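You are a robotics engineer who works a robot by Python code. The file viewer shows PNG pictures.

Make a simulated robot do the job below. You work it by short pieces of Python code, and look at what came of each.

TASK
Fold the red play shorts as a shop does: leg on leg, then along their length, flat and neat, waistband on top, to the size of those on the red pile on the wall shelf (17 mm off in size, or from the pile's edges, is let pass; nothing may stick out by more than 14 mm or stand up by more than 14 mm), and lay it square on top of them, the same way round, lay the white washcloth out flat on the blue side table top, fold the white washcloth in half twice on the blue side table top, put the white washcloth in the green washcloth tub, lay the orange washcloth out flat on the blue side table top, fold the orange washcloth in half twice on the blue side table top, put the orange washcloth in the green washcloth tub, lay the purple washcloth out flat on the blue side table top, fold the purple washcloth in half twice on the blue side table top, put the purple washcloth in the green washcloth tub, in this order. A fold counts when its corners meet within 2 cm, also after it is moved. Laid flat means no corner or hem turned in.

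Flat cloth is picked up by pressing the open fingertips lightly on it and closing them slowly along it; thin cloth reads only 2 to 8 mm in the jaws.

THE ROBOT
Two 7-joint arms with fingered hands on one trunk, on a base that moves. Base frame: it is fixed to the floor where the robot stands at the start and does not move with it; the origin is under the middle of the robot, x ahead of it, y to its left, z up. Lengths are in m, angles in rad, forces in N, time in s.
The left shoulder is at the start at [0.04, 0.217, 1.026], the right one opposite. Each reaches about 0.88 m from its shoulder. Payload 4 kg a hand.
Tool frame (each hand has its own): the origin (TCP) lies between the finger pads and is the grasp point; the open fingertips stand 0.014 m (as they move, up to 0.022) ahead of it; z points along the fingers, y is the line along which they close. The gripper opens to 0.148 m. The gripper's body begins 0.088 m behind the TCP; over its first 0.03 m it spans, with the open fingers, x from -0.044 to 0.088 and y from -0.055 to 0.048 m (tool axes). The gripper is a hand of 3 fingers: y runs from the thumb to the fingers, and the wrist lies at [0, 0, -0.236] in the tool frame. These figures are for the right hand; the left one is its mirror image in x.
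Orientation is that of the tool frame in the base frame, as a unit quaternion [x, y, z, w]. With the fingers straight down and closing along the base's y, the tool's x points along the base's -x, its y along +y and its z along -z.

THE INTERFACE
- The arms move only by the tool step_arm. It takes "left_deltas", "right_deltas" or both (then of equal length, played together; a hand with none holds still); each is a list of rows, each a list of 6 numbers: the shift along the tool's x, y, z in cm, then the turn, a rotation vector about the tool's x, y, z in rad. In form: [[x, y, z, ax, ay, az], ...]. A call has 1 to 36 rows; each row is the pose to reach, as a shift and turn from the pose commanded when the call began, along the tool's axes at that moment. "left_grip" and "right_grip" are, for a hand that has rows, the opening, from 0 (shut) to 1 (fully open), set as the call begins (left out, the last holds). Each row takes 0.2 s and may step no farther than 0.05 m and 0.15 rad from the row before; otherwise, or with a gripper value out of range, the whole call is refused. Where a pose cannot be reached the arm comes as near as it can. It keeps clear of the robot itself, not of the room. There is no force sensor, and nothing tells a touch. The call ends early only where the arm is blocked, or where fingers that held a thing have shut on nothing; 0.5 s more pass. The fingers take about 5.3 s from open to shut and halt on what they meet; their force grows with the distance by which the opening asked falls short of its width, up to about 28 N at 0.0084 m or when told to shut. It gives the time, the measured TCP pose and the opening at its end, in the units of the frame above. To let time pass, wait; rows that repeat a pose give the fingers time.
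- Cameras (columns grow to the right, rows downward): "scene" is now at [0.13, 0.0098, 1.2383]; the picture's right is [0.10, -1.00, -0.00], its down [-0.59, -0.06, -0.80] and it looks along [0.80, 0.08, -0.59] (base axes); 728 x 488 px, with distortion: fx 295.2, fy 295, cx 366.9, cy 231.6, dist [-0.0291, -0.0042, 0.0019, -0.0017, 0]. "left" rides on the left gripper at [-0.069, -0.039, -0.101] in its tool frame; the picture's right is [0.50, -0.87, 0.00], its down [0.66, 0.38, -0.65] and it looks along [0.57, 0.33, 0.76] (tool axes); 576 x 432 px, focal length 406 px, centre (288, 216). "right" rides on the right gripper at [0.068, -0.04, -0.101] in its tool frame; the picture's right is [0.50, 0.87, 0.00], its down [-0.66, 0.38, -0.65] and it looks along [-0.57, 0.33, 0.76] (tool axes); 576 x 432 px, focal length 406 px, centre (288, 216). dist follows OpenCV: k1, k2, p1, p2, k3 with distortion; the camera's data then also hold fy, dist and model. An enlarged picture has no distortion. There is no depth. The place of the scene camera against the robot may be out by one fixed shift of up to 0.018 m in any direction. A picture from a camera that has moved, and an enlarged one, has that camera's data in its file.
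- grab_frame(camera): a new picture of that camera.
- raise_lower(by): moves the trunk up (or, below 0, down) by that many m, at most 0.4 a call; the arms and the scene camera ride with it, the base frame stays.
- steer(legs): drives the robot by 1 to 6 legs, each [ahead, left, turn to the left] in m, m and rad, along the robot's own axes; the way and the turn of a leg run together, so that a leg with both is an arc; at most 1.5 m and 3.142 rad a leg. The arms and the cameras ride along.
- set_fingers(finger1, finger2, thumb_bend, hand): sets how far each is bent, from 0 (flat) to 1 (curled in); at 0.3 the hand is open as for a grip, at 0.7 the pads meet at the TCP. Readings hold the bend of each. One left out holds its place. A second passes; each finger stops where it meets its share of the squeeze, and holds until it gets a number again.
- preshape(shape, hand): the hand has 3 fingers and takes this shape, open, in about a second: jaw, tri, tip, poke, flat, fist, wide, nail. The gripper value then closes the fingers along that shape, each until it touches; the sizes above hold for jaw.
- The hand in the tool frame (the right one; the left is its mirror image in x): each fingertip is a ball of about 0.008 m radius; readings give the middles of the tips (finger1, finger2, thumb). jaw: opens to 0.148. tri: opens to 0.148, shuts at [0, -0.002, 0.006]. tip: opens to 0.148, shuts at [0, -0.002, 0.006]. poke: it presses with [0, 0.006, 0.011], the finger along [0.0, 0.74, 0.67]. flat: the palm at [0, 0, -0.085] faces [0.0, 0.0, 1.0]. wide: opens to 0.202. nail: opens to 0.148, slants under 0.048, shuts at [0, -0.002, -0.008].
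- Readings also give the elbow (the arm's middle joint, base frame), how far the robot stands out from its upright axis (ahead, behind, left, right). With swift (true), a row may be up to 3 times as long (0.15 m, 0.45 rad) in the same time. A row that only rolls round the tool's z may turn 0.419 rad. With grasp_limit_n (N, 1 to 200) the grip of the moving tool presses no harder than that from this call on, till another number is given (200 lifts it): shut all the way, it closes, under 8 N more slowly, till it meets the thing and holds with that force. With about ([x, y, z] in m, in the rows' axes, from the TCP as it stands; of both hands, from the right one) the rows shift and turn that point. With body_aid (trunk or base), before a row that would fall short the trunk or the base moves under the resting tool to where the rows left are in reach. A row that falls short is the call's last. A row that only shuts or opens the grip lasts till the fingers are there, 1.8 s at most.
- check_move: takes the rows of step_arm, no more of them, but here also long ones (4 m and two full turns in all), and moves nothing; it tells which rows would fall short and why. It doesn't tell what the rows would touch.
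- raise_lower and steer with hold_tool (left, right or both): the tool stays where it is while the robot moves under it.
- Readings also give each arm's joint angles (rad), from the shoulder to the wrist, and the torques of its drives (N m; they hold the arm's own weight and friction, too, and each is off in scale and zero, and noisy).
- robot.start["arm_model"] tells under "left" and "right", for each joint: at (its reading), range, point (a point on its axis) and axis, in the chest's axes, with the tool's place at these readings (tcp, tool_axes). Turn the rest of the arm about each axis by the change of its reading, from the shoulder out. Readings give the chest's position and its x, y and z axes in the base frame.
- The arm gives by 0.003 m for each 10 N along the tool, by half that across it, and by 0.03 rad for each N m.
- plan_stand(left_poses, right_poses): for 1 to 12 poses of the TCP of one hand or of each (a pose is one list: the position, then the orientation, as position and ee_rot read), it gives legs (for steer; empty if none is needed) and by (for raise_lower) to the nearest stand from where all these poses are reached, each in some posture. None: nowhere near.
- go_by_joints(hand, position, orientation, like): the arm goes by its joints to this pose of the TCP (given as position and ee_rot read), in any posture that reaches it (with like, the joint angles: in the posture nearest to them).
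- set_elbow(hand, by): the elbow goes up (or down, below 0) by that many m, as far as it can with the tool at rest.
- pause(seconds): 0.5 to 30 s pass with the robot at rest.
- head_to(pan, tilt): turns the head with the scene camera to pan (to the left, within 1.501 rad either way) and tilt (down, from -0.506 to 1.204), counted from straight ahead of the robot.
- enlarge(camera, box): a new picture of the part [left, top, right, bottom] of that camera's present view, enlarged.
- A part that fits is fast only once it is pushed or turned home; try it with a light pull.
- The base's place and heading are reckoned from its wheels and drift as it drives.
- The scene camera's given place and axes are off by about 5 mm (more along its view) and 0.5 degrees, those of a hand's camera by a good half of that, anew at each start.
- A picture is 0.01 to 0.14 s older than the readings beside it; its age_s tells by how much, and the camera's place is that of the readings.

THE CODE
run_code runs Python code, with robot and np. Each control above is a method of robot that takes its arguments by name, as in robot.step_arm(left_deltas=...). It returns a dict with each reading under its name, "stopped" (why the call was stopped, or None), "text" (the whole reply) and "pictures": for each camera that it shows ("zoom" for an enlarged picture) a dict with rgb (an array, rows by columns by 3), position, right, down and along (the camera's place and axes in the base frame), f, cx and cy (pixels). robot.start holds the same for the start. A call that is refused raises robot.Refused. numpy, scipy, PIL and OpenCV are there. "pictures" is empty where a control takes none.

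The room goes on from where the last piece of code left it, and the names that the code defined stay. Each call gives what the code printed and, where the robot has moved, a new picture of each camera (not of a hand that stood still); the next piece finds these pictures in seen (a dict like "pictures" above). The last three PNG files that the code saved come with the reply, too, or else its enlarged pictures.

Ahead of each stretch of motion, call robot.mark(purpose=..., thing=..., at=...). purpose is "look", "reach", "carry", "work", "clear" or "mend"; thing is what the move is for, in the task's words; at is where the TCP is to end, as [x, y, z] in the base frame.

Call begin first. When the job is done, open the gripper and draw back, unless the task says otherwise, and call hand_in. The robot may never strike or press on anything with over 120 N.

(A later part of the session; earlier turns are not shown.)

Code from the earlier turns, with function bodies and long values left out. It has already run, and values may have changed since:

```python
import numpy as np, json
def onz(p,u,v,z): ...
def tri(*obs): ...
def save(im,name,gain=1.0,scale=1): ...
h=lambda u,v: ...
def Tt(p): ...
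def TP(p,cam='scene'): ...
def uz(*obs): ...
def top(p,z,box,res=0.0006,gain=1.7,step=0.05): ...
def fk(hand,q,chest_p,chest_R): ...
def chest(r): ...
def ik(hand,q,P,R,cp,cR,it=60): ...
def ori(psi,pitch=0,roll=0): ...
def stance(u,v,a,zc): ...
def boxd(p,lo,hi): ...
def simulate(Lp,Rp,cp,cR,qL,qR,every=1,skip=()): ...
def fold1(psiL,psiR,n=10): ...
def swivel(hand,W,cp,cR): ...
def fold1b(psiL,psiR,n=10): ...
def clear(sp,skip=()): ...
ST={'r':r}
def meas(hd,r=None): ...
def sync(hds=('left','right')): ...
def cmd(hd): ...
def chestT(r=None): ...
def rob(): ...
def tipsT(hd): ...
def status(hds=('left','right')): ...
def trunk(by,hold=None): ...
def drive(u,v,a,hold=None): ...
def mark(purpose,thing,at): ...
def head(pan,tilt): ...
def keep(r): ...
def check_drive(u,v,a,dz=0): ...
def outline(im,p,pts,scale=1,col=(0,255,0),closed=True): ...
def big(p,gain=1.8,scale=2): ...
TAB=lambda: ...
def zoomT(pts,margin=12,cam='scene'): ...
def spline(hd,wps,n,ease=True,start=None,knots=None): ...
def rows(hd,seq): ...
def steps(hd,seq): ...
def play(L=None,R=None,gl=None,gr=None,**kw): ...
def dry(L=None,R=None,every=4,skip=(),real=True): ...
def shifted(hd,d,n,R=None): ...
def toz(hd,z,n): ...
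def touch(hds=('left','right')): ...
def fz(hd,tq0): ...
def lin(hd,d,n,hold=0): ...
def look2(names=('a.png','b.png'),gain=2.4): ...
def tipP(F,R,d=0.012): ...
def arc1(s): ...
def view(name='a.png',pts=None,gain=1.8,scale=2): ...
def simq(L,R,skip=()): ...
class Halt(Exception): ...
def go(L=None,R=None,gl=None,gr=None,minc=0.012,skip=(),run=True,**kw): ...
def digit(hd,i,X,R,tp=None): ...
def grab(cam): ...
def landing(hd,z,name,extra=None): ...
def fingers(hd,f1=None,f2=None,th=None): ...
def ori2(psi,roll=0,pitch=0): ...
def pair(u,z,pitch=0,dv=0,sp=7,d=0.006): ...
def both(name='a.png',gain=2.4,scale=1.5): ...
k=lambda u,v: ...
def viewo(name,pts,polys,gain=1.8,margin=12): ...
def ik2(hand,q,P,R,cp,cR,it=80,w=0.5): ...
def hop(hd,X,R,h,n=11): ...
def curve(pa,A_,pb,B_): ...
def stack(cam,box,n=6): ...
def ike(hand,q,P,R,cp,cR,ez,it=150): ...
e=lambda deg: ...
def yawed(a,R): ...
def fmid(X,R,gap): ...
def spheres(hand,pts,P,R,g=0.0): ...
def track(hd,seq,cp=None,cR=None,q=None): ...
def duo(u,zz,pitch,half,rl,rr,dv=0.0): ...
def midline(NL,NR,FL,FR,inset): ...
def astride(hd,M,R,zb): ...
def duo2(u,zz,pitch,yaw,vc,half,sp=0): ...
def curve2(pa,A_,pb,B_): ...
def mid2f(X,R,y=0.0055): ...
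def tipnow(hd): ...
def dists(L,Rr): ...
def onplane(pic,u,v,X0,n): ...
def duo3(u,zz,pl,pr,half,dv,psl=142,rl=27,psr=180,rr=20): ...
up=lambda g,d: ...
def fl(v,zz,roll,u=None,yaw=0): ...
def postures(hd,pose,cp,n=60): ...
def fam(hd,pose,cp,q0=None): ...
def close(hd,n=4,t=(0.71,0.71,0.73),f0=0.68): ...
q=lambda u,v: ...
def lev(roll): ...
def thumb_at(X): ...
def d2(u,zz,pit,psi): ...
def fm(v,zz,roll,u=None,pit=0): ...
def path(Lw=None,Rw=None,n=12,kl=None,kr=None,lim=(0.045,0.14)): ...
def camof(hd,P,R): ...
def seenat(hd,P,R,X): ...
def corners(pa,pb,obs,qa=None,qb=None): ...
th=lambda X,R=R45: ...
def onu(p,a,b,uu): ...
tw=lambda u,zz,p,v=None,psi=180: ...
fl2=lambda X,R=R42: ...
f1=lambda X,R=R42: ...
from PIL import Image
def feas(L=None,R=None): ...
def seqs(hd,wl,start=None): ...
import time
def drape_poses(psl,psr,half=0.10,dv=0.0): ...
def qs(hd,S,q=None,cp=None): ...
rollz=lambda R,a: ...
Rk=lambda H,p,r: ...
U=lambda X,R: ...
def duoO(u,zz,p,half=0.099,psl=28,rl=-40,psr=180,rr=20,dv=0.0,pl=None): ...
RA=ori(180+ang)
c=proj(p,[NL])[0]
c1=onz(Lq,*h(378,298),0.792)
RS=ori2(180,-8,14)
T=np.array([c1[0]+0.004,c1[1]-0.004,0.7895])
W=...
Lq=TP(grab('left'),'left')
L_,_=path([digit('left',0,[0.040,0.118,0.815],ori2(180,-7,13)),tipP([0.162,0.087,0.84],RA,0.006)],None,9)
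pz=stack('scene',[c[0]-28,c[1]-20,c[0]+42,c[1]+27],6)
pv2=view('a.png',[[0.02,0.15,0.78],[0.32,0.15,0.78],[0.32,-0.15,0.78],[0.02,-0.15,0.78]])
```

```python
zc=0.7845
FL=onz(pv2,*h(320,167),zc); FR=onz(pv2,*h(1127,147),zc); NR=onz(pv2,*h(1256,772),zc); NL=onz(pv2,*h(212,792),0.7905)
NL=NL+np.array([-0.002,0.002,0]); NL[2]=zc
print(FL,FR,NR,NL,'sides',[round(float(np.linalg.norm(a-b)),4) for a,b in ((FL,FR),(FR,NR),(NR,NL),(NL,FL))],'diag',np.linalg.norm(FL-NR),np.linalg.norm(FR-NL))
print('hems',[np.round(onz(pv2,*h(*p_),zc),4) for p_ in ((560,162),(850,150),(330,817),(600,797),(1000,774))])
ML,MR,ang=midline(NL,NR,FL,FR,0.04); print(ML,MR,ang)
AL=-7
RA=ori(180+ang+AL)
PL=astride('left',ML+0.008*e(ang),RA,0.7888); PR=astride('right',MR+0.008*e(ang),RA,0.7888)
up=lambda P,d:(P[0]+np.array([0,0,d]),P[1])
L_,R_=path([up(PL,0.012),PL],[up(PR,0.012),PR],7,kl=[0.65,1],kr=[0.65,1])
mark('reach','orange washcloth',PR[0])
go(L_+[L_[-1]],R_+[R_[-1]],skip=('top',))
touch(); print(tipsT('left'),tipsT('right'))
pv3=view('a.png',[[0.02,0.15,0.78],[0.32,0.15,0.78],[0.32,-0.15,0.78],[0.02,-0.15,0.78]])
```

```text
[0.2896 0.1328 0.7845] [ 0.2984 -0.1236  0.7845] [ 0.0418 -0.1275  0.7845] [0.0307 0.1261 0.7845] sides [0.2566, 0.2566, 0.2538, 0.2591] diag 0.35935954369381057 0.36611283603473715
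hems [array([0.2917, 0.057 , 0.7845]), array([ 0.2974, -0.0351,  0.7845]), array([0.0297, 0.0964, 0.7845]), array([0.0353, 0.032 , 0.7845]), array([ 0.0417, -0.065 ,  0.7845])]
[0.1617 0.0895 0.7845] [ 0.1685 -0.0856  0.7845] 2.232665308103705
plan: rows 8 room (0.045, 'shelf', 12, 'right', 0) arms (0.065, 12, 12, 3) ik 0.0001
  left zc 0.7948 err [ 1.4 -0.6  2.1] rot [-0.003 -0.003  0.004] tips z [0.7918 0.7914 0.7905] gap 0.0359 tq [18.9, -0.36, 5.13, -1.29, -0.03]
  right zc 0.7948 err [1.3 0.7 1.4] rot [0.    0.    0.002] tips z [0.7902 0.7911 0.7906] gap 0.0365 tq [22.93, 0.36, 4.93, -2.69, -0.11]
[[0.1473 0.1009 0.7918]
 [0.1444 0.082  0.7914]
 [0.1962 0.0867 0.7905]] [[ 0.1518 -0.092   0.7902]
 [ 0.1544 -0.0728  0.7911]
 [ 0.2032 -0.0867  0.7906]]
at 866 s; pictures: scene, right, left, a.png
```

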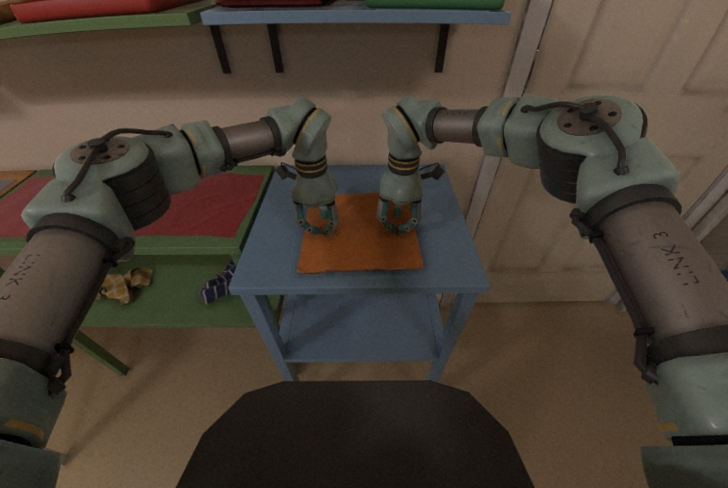

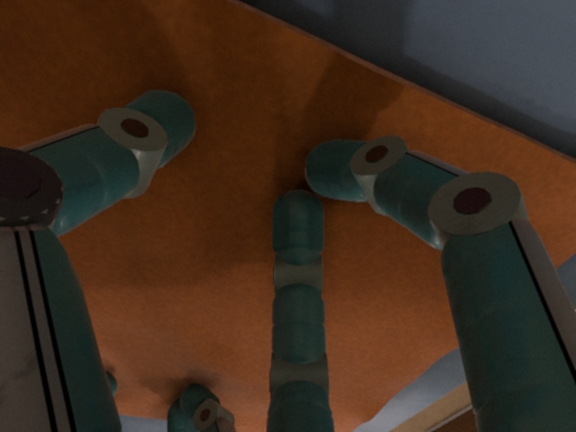

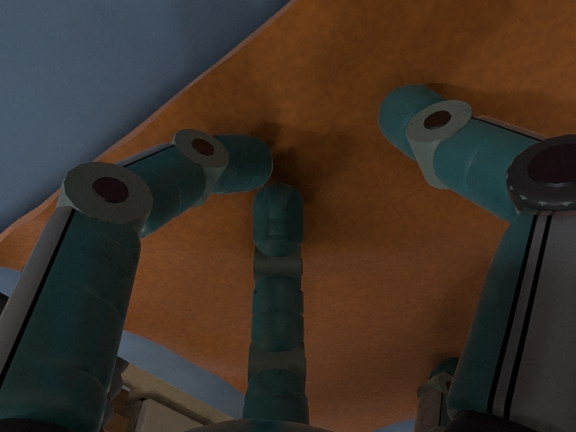

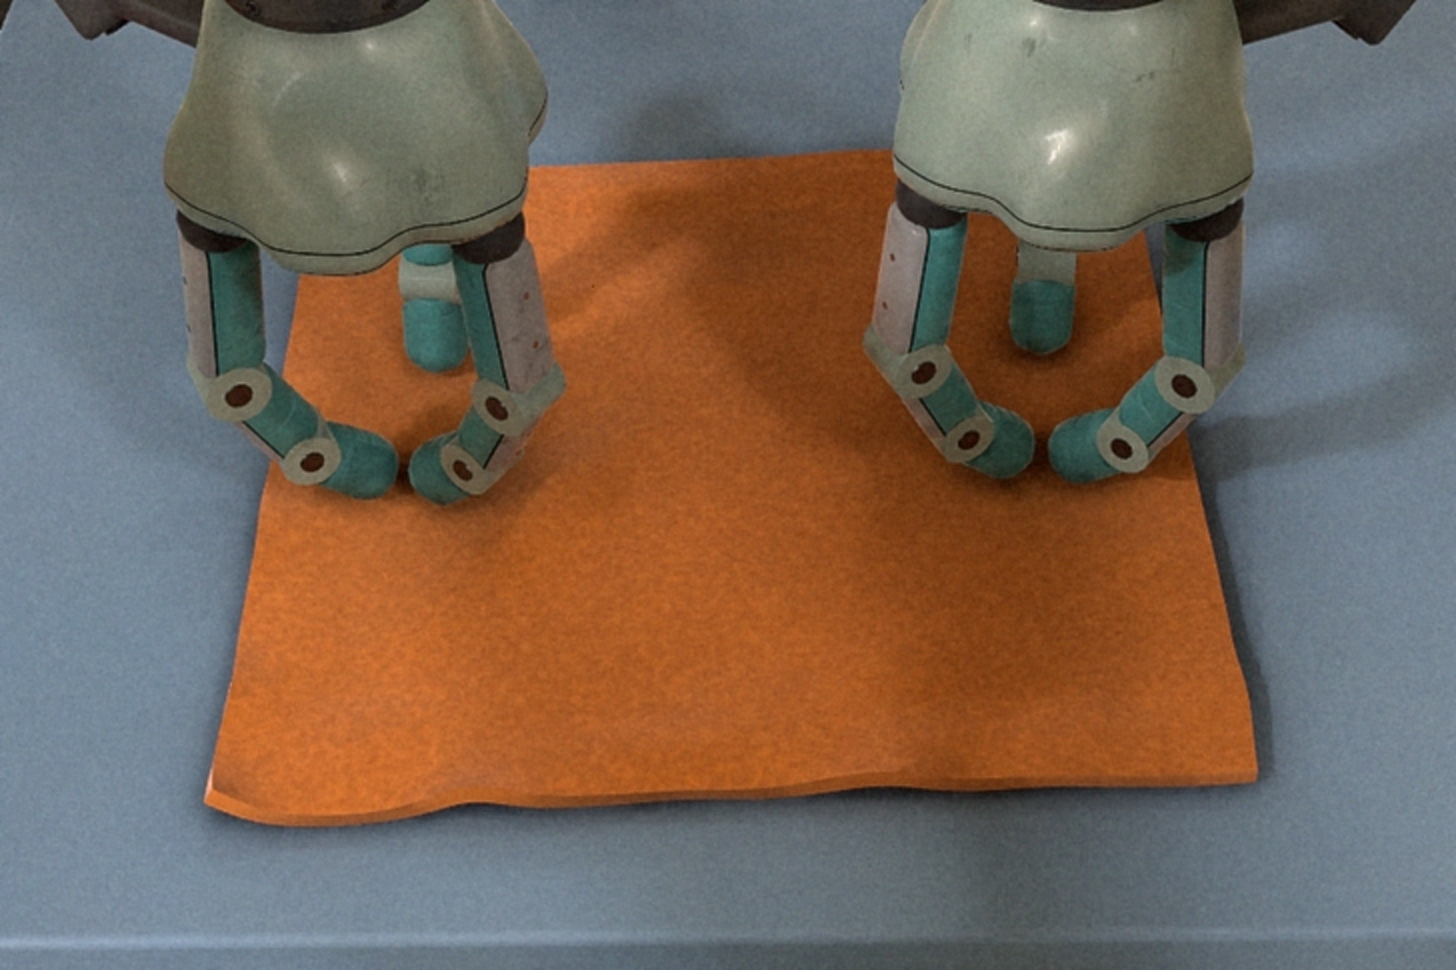

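```python
mark('work','orange washcloth',[0.133,-0.23,0.94])
fingers('right',0.685,0.685,0.60)
fingers('left',0.70,0.70,0.73)
fingers('right',0.70,0.70,0.73)
touch(); print(ST['r']['left_bend'],ST['r']['right_bend'])
pv3=view('a.png',[[0.02,0.15,0.78],[0.32,0.15,0.78],[0.32,-0.15,0.78],[0.02,-0.15,0.78]])
both('b.png',2.2)
```

```text
left zc 0.7948 err [ 2.  -0.8  2.8] rot [-0.002 -0.006  0.004] tips z [0.7917 0.7914 0.7906] gap 0.0044 tq [17.95, -0.32, 4.4, -0.51, 0.26]
  right zc 0.7948 err [2.2 0.7 2.7] rot [ 0.002 -0.004  0.003] tips z [0.7909 0.7907 0.7908] gap 0.0044 tq [20.58, 0.36, 4.22, -1.65, 0.32]
[0.69, 0.69, 0.69] [0.69, 0.69, 0.7]
at 869 s; pictures: scene, right, left, a.png, b.png
```

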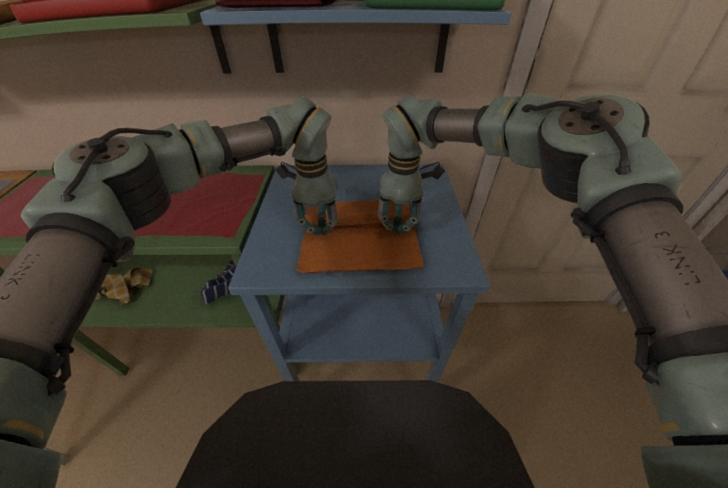

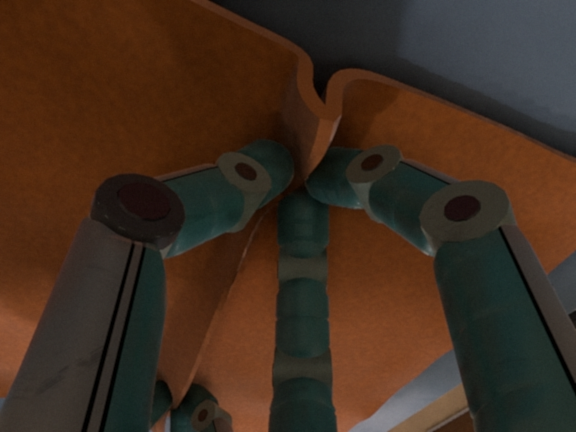

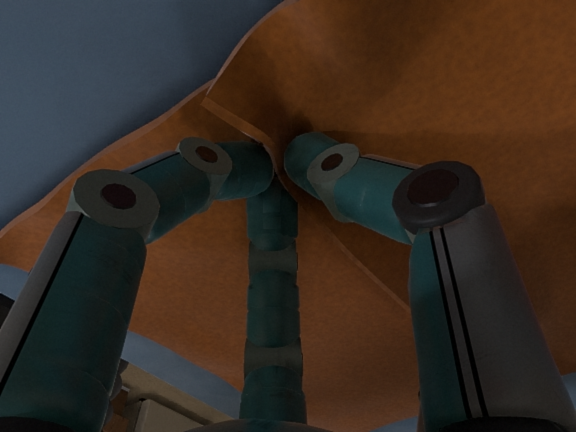

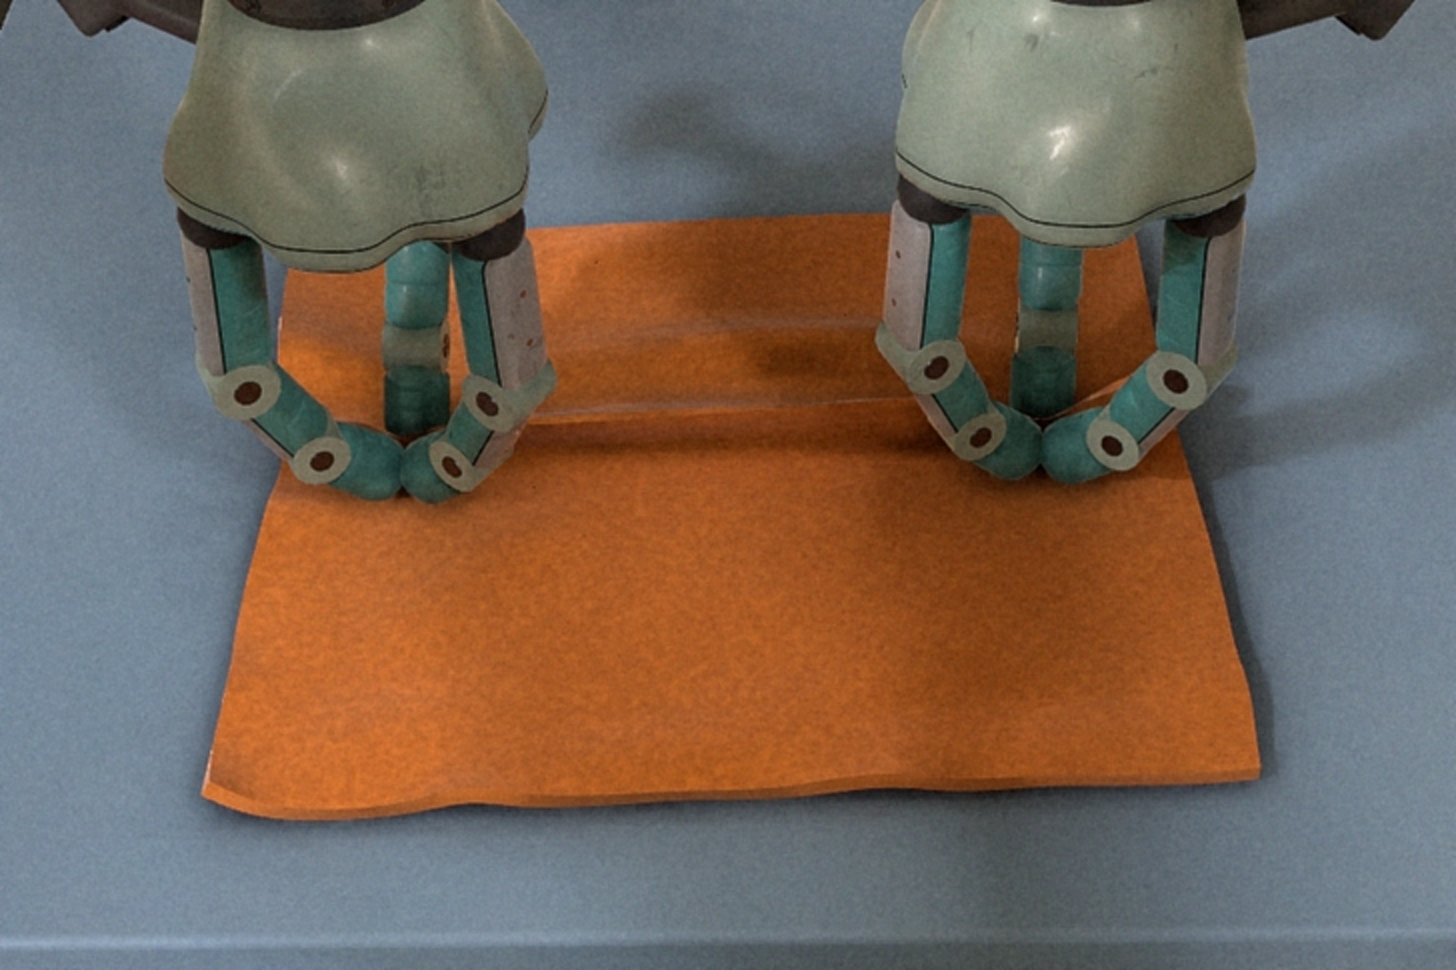

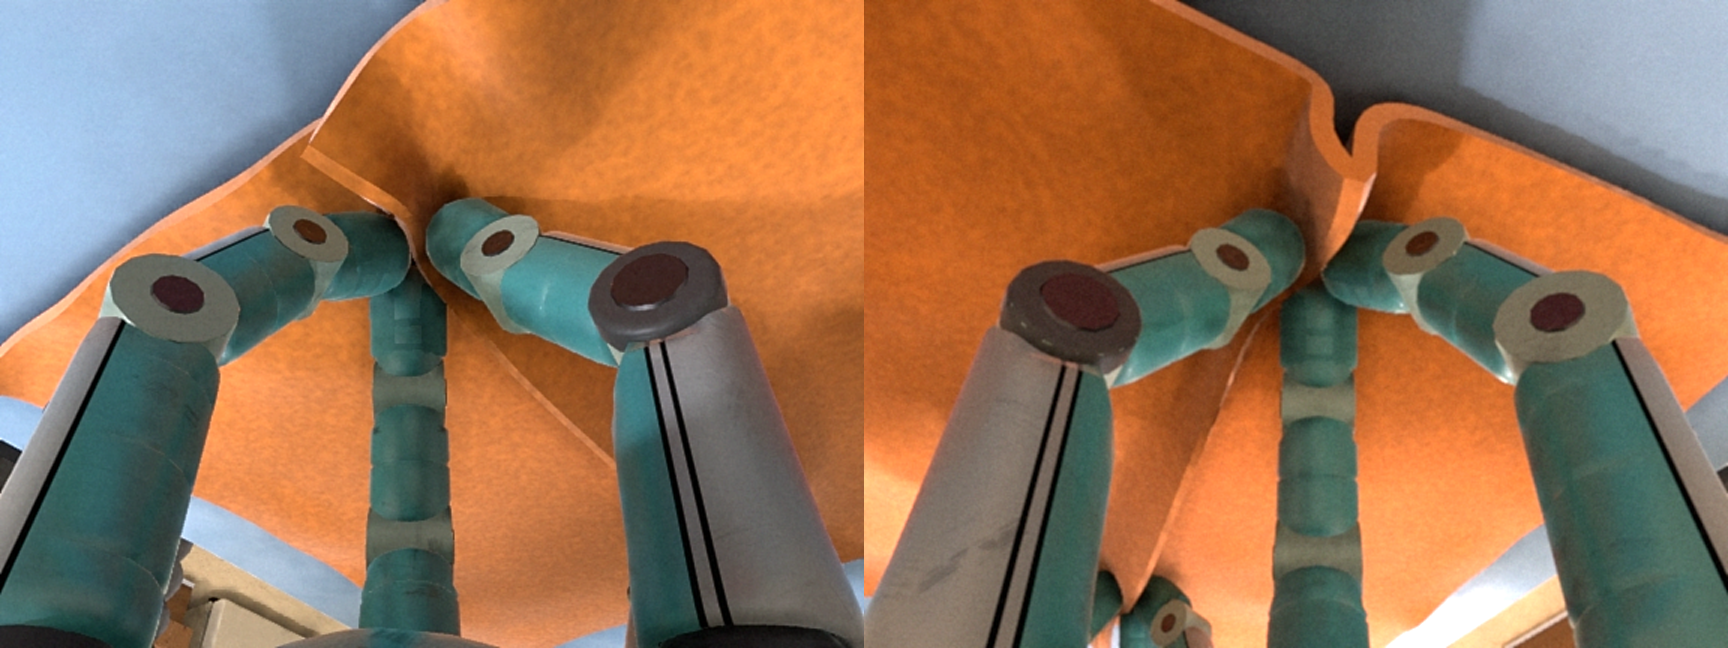

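```python
pl,pr=tipnow('left'),tipnow('right'); u0=(pl[0]+pr[0])/2; vc0=(pl[1]+pr[1])/2; half=np.linalg.norm((pl-pr)[:2])/2; print(pl,pr,u0,vc0,half)
def duo4(u,zz,pitch,yaw,vc,half,al=0):
    c=np.array([u,vc,zz]); t=e(90+yaw); R=yawed(yaw,ori2(180+al,0,pitch))
    return tipP(c+half*t,R,0.006),tipP(c-half*t,R,0.006)
W=[duo4(u0,0.812,2,ang,vc0,half,AL),duo4(u0+0.006,0.875,12,ang*0.6,vc0-0.005,half,AL*0.5),duo4(u0+0.01,0.945,24,0,vc0-0.025,half,0)]
L_,R_=path([w[0] for w in W],[w[1] for w in W],12,kl=[0.25,0.62,1],kr=[0.25,0.62,1])
go(L_,R_,skip=('top',))
touch()
for i in range(2): p0=grab('scene'); time.sleep(2)
pv3=view('a.png',[[0.16,0.14,0.78],[0.16,0.14,0.98],[0.16,-0.19,0.98],[0.16,-0.19,0.78]])
both('b.png',2.2)
```

```text
[0.1499 0.0915 0.7888] [ 0.1571 -0.0838  0.7888] 0.15351198942606362 0.003854384217798122 0.08771806980474764
plan: rows 12 room (0.078, 'shelf', 12, 'right', 5) arms (0.065, 12, 12, 0) ik 0.0002
  left zc 0.9505 err [ 0.9 -1.  -0.2] rot [-0.     0.    -0.001] tips z [0.942  0.9421 0.9494] gap 0.0042 tq [20.16, -0.42, 6.82, -1.74, -0.43]
  right zc 0.9505 err [ 1.5  0.1 -1.3] rot [-0.001  0.003 -0.002] tips z [0.9403 0.94   0.9465] gap 0.0035 tq [23.42, 0.22, 8.11, -4.3, -0.47]
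at 876 s; pictures: scene, right, left, a.png, b.png
```

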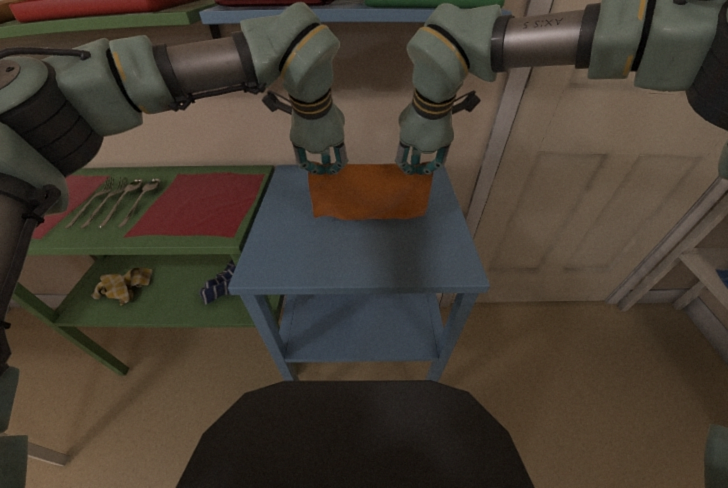

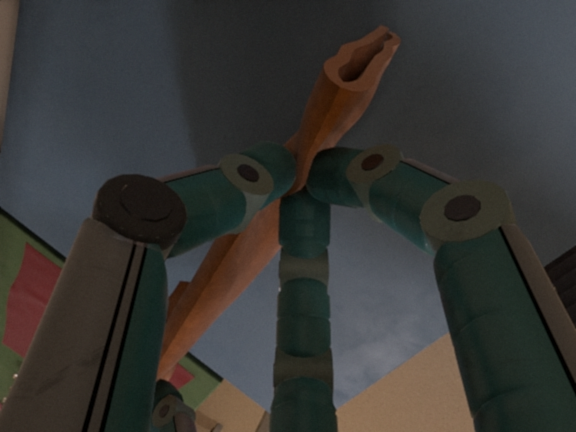

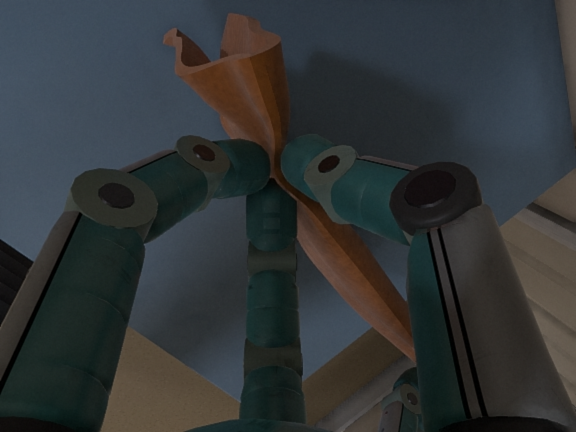

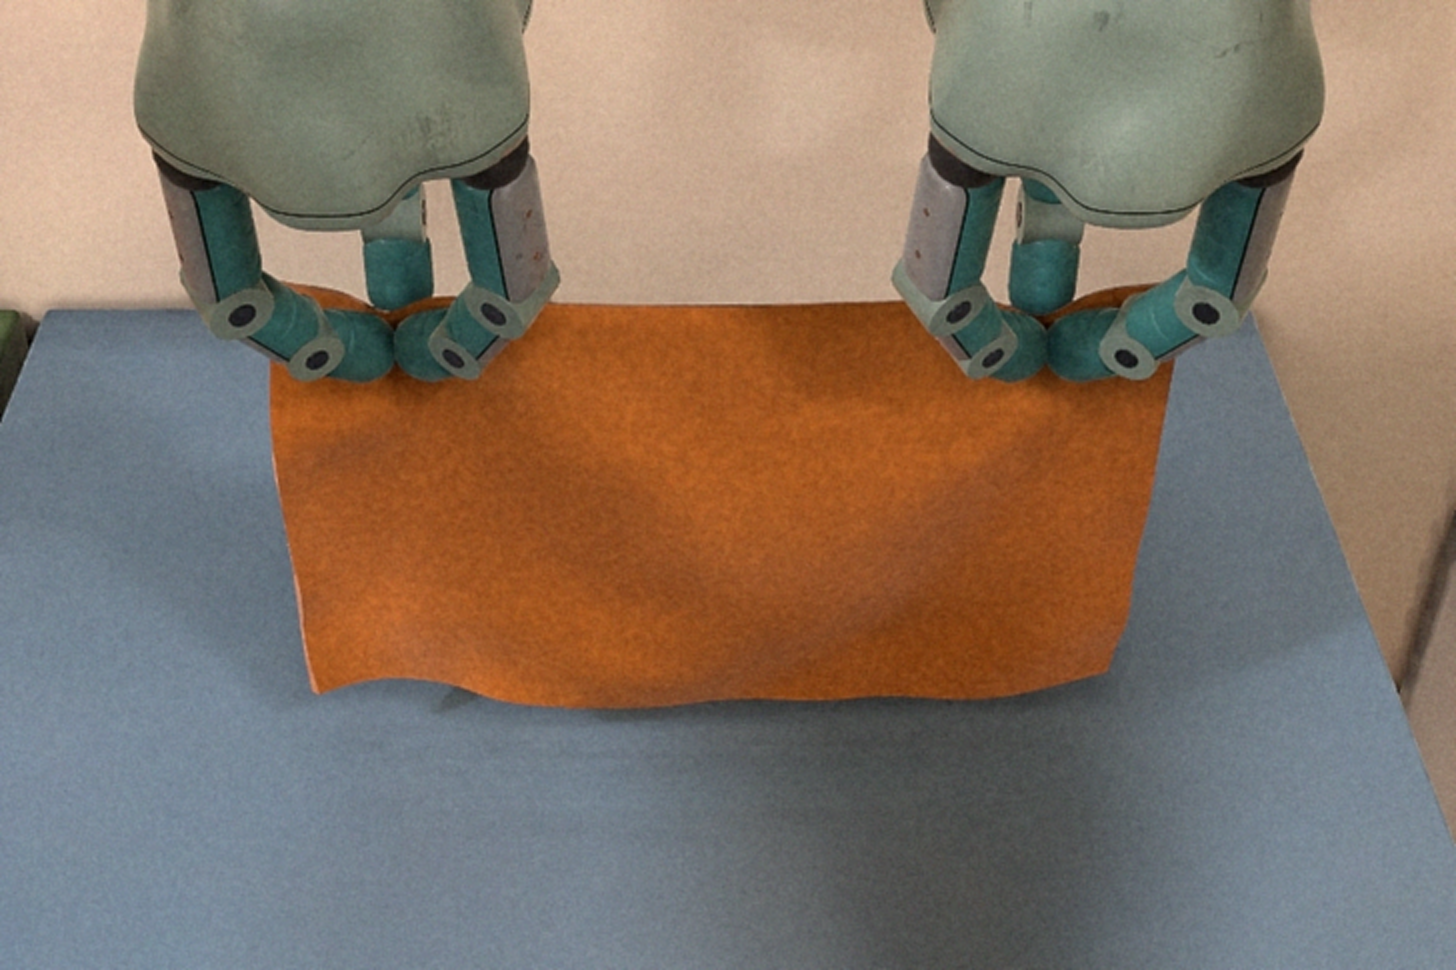

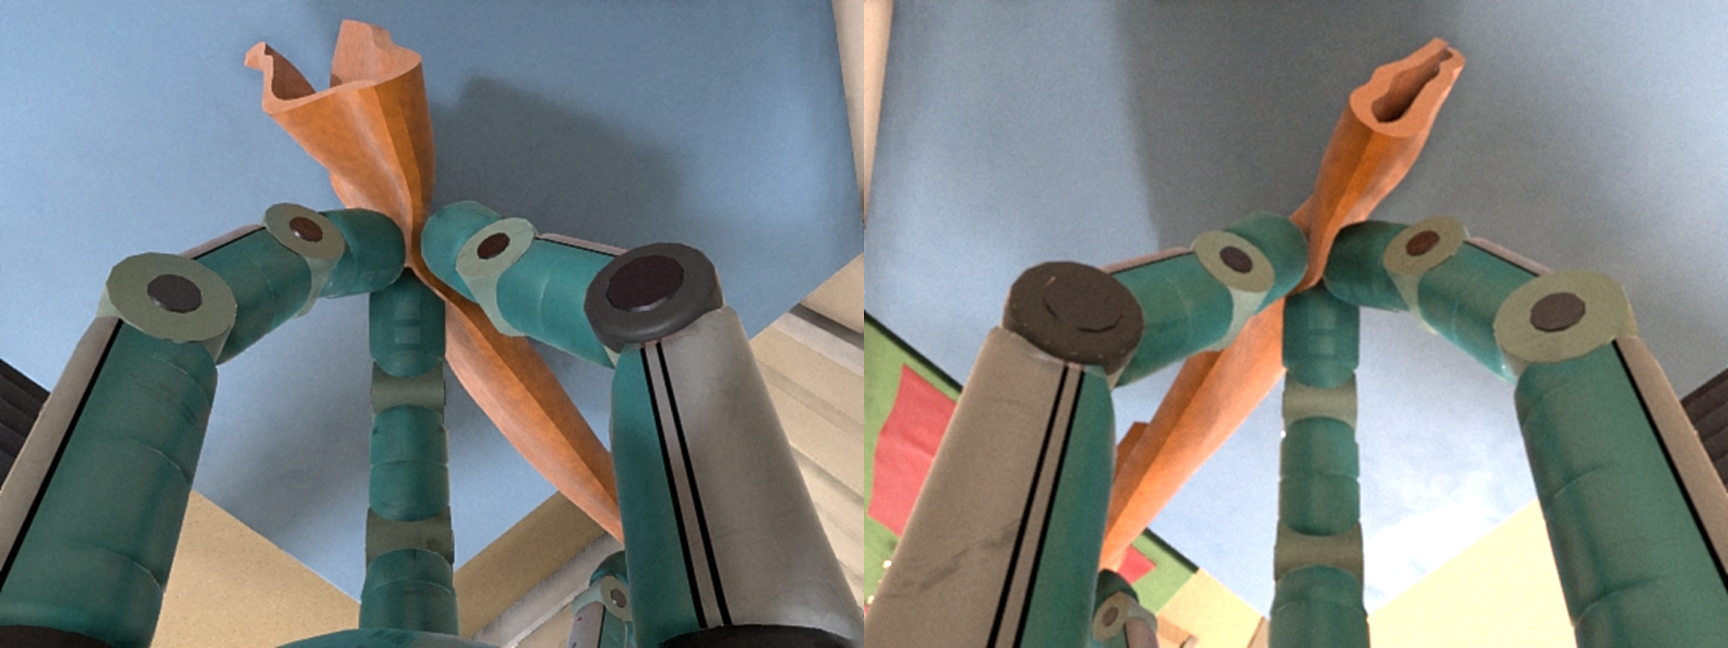

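```python
Lq=TP(grab('left'),'left'); Rq=TP(grab('right'),'right')
nl=tri((pv3,*h(318,692)),(Lq,*k(250,63))); nr=tri((pv3,*h(1108,670)),(Rq,*k(1461-864,60))); print(nl,nr)
for dz in (-0.005,0,0.005):
    print(dz,'far left',onz(Lq,*k(347,21),nl[0][2]+dz),'far right',onz(Rq,*k(1441-864,41),nr[0][2]+dz))
print('far-left in right cam',tri((Lq,*k(347,21)),(Rq,*k(1133-864,423))))
print('near left hem'); curve2(pv3,[h(272,420),h(280,500),h(297,590)],Lq,[k(300,100),k(270,105),k(268,70),k(262,46)])
print('near right hem'); curve2(pv3,[h(1168,400),h(1150,490),h(1130,590)],Rq,[k(1405-864,130),k(1435-864,95),k(1450-864,75),k(1461-864,60)])
zl=stack('left',[130,0,330,110],3); zr=stack('right',[290,0,430,110],3)
save(np.concatenate([big(zl,2.2,1.4),big(zr,2.2,1.4)],1),'a.png')
```

```text
(array([0.1669, 0.1026, 0.8098]), [0.0008, 0.0008]) (array([ 0.1714, -0.1447,  0.8136]), [0.0011, 0.0011])
-0.005 far left [0.2072 0.0924 0.8048] far right [ 0.1822 -0.1439  0.8086]
0 far left [0.2063 0.0932 0.8098] far right [ 0.1818 -0.1446  0.8136]
0.005 far left [0.2053 0.094  0.8148] far right [ 0.1813 -0.1452  0.8186]
far-left in right cam (array([0.2007, 0.0976, 0.8378]), [0.0004, 0.0004])
near left hem
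[135.8 209.8] (array([0.1649, 0.1035, 0.9122]), [0.0, 0.0])
[139.8 249.8] (array([0.1664, 0.1053, 0.8837]), [0.0, 0.0])
[148.2 294.8] (array([0.1711, 0.1057, 0.8469]), [0.0, 0.0])
near right hem
[583.8 199.8] (array([ 0.1668, -0.1481,  0.9163]), [0.0, 0.0])
[574.8 244.8] (array([ 0.1683, -0.1479,  0.8845]), [0.0, 0.0])
[564.8 294.8] (array([ 0.1701, -0.1478,  0.8461]), [0.0, 0.0])
at 876 s; pictures: a.png
```

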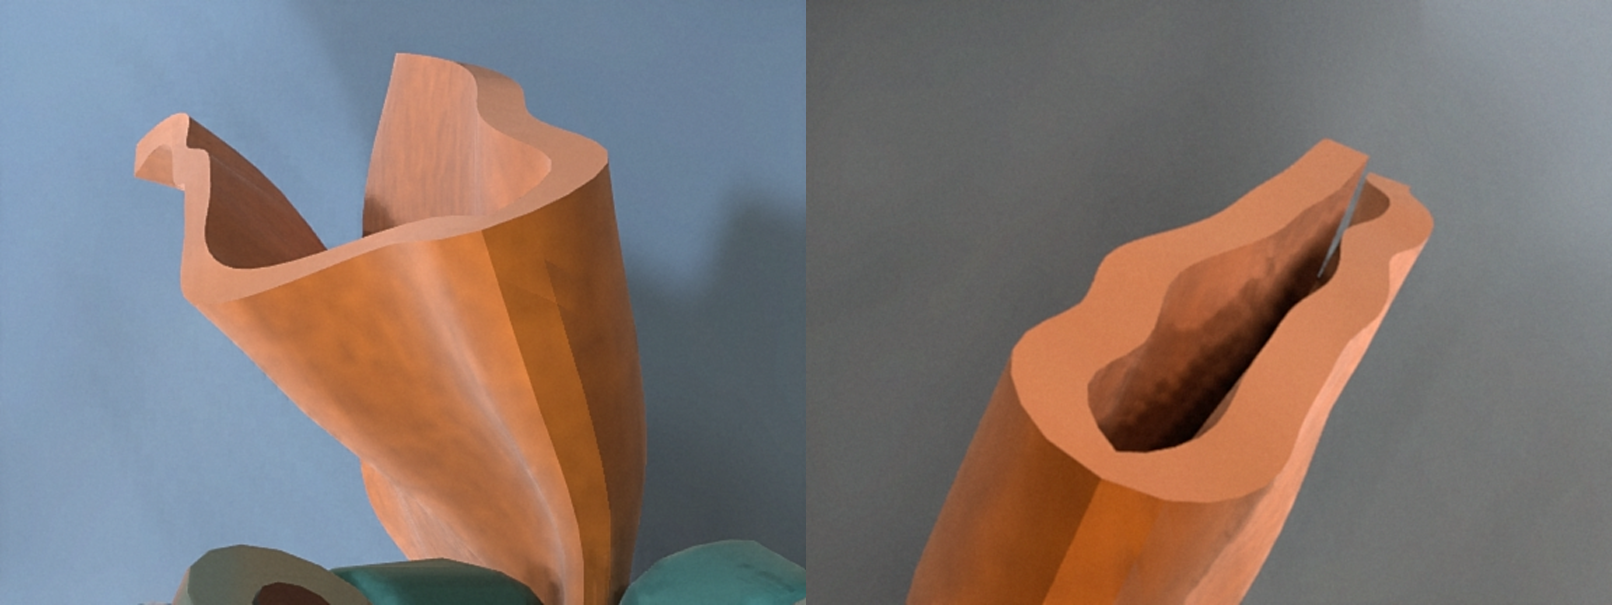

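```python
cp,cR=chestT(); print(cp)
def flipseq(UC):
    R55=ori2(270,55,0)
    W=[mid2f([UC,-0.32,0.80],R55),mid2f([UC,-0.293,0.7555],R55),mid2f([UC,-0.2685,0.7565],R55),mid2f([UC,-0.2615,0.787],R55),fl(-0.237,0.836,44,UC),fl(-0.17,0.90,10,UC),fl(-0.09,0.975,0,UC),fl(-0.15,0.89,-8,UC),fl(-0.08,0.843,-9,UC),fl(-0.06,0.805,-2,UC)]
    return spline('right',W,50)
for UC in (0.07,0.10,0.13):
    for dz in (0,-0.07,-0.14):
        S=flipseq(UC); Q=qs('right',S,cp=cp+np.array([0,0,dz]))
        print(UC,dz,'err %.4f'%Q[10:,7].max(),'q4 min %.2f'%Q[10:,3].min(),'q5',np.round([Q[:,4].min(),Q[:,4].max()],2),'q7',np.round([Q[:,6].min(),Q[:,6].max()],2))
```

```text
[-0.4537 -0.0004  1.0362]
0.07 0 err 0.0002 q4 min 1.11 q5 [-1.8  -0.87] q7 [-2.24  0.7 ]
0.07 -0.07 err 0.0002 q4 min 1.16 q5 [-1.69 -0.91] q7 [-2.14  0.53]
0.07 -0.14 err 0.0002 q4 min 0.98 q5 [-1.61 -0.96] q7 [-2.07  0.34]
0.1 0 err 0.0002 q4 min 0.90 q5 [-1.79 -0.91] q7 [-2.31  0.7 ]
0.1 -0.07 err 0.0002 q4 min 0.97 q5 [-1.69 -0.95] q7 [-2.22  0.53]
0.1 -0.14 err 0.0001 q4 min 0.74 q5 [-1.61 -0.99] q7 [-2.16  0.33]
0.13 0 err 0.0002 q4 min 0.61 q5 [-1.79 -0.96] q7 [-2.46  0.69]
0.13 -0.07 err 0.0001 q4 min 0.71 q5 [-1.69 -0.99] q7 [-2.35  0.53]
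0.13 -0.14 err 0.0010 q4 min 0.19 q5 [-1.67 -1.03] q7 [-2.39  0.33]
at 876 s; pictures: none, as the robot has not moved
```

```python
VC=-0.153
mark('work','orange washcloth',[0.045,VC-half,0.80])
W=[duo4(0.18,0.945,27,0,-0.09,half),duo4(0.19,0.938,28,0,VC,half)]
L1,R1=path([w[0] for w in W],[w[1] for w in W],9,kl=[0.5,1],kr=[0.5,1])
W=[duo4(0.188,0.919,28,0,VC,half),duo4(0.166,0.906,29,0,VC,half),duo4(0.136,0.887,29,0,VC,half)]
L2=spline('left',[w[0] for w in W],8,start=L1[-1],knots=[0.3,0.62,1]); R2_=spline('right',[w[1] for w in W],8,start=R1[-1],knots=[0.3,0.62,1])
go(L1+[L1[-1]]*2+L2,R1+[R1[-1]]*2+R2_,skip=('top',))
touch()
pv3=view('a.png',[[0.16,0.02,0.78],[0.16,0.02,0.95],[0.12,-0.32,0.95],[0.12,-0.32,0.78]])
both('b.png',2.2)
```

```text
plan: rows 19 room (0.099, 'shelf', 18, 'left', 4) arms (0.065, 12, 12, 0) ik 0.0002
  left zc 0.8922 err [ 1.  -0.8  0.2] rot [-0.003 -0.    -0.001] tips z [0.8838 0.8839 0.8926] gap 0.0042 tq [19.77, 1.34, 6.88, -1.55, -0.4]
  right zc 0.8922 err [ 1.6  0.6 -0.2] rot [0.001 0.001 0.   ] tips z [0.8828 0.8825 0.8904] gap 0.0035 tq [20.17, -2.4, 8.86, -3.19, -0.39]
at 881 s; pictures: scene, right, left, a.png, b.png
```

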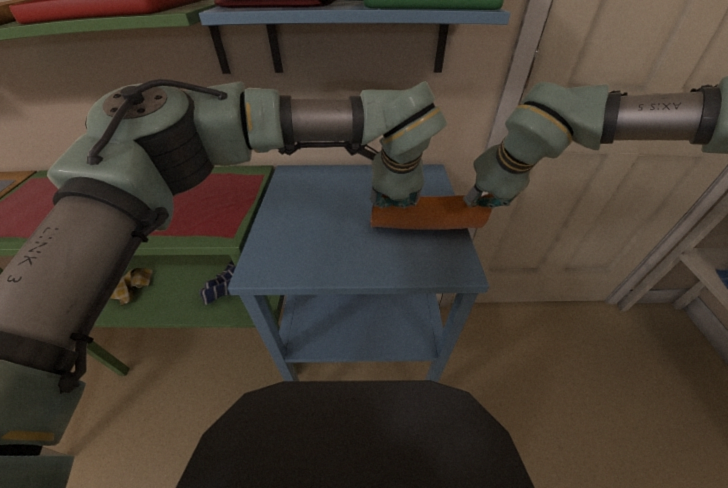

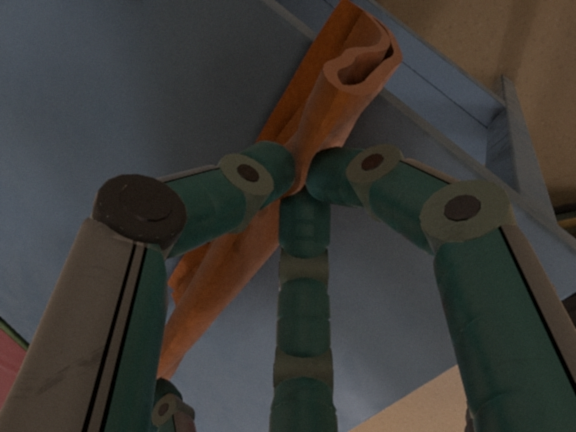

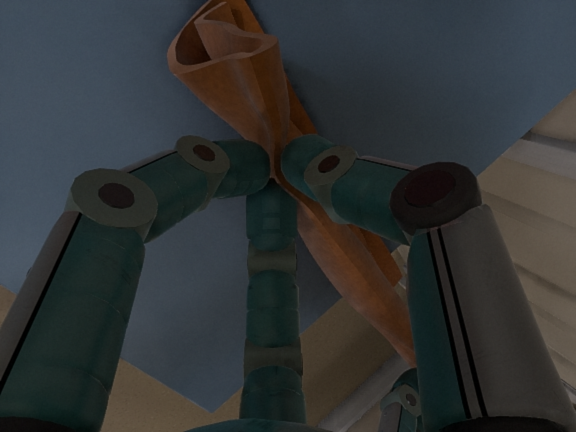

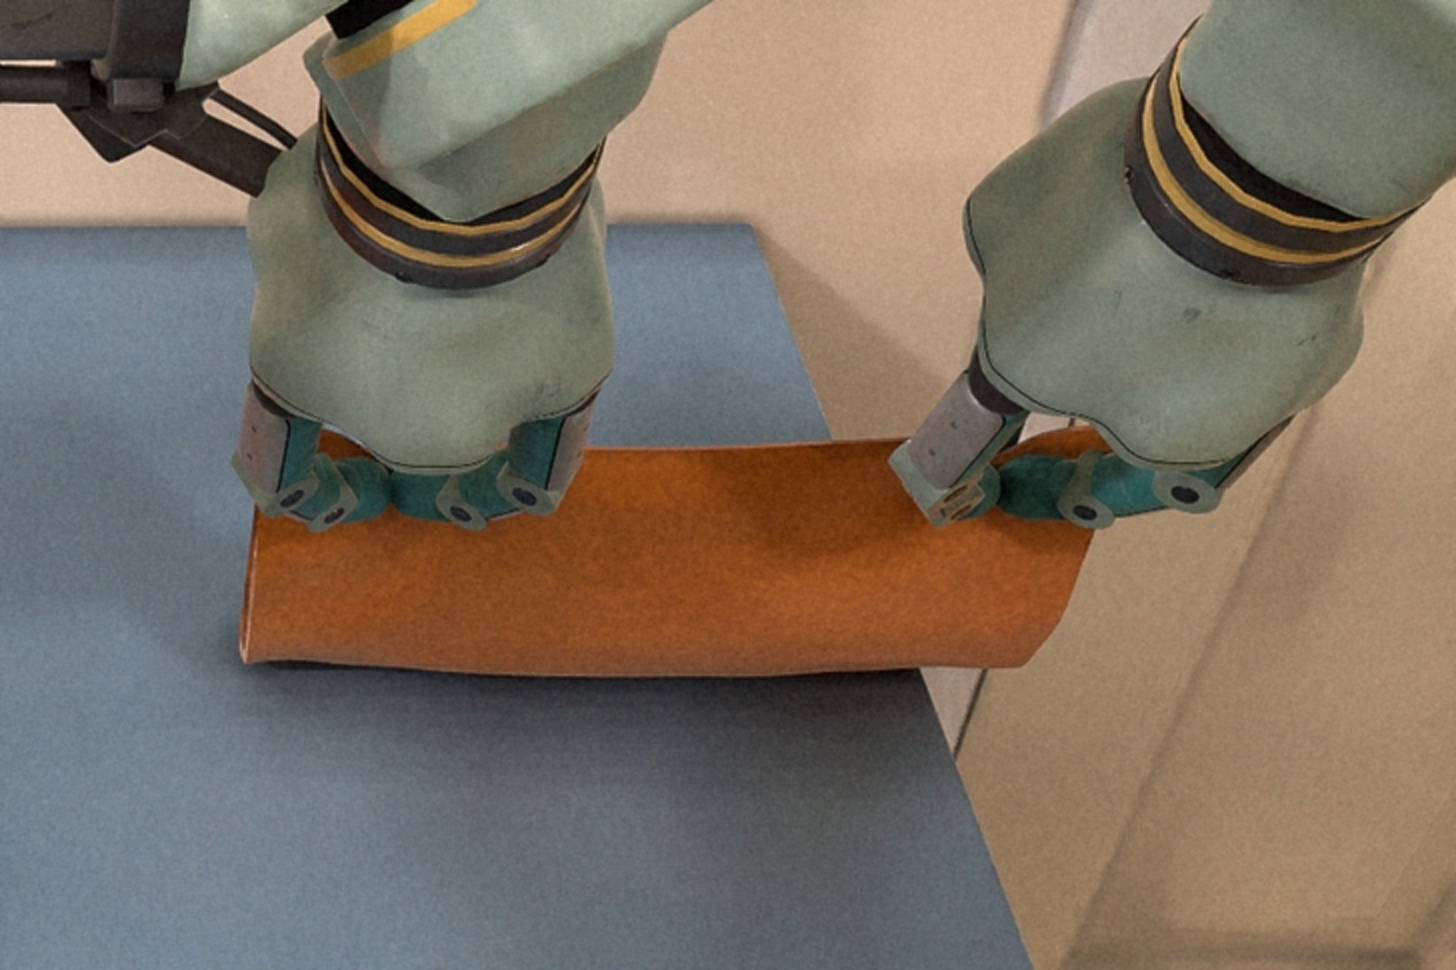

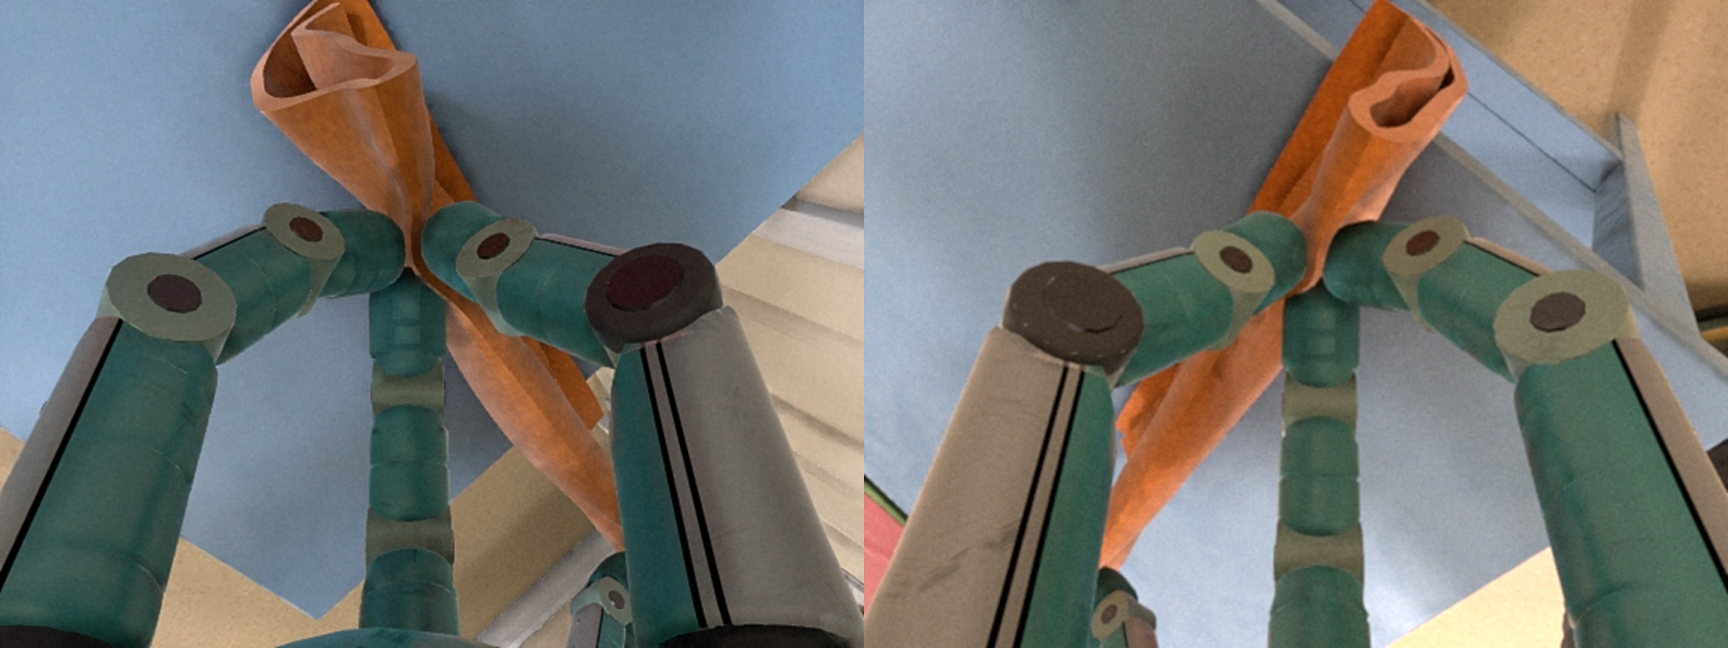

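```python
Lq=TP(grab('left'),'left'); Rq=TP(grab('right'),'right')
zl=stack('left',[150,0,370,165],3); zr=stack('right',[230,0,430,150],3)
Image.fromarray(big(zl,2.4,2)).save('a.png'); Image.fromarray(big(zr,2.4,2)).save('b.png')
```

```text
at 881 s; pictures: a.png, b.png
```

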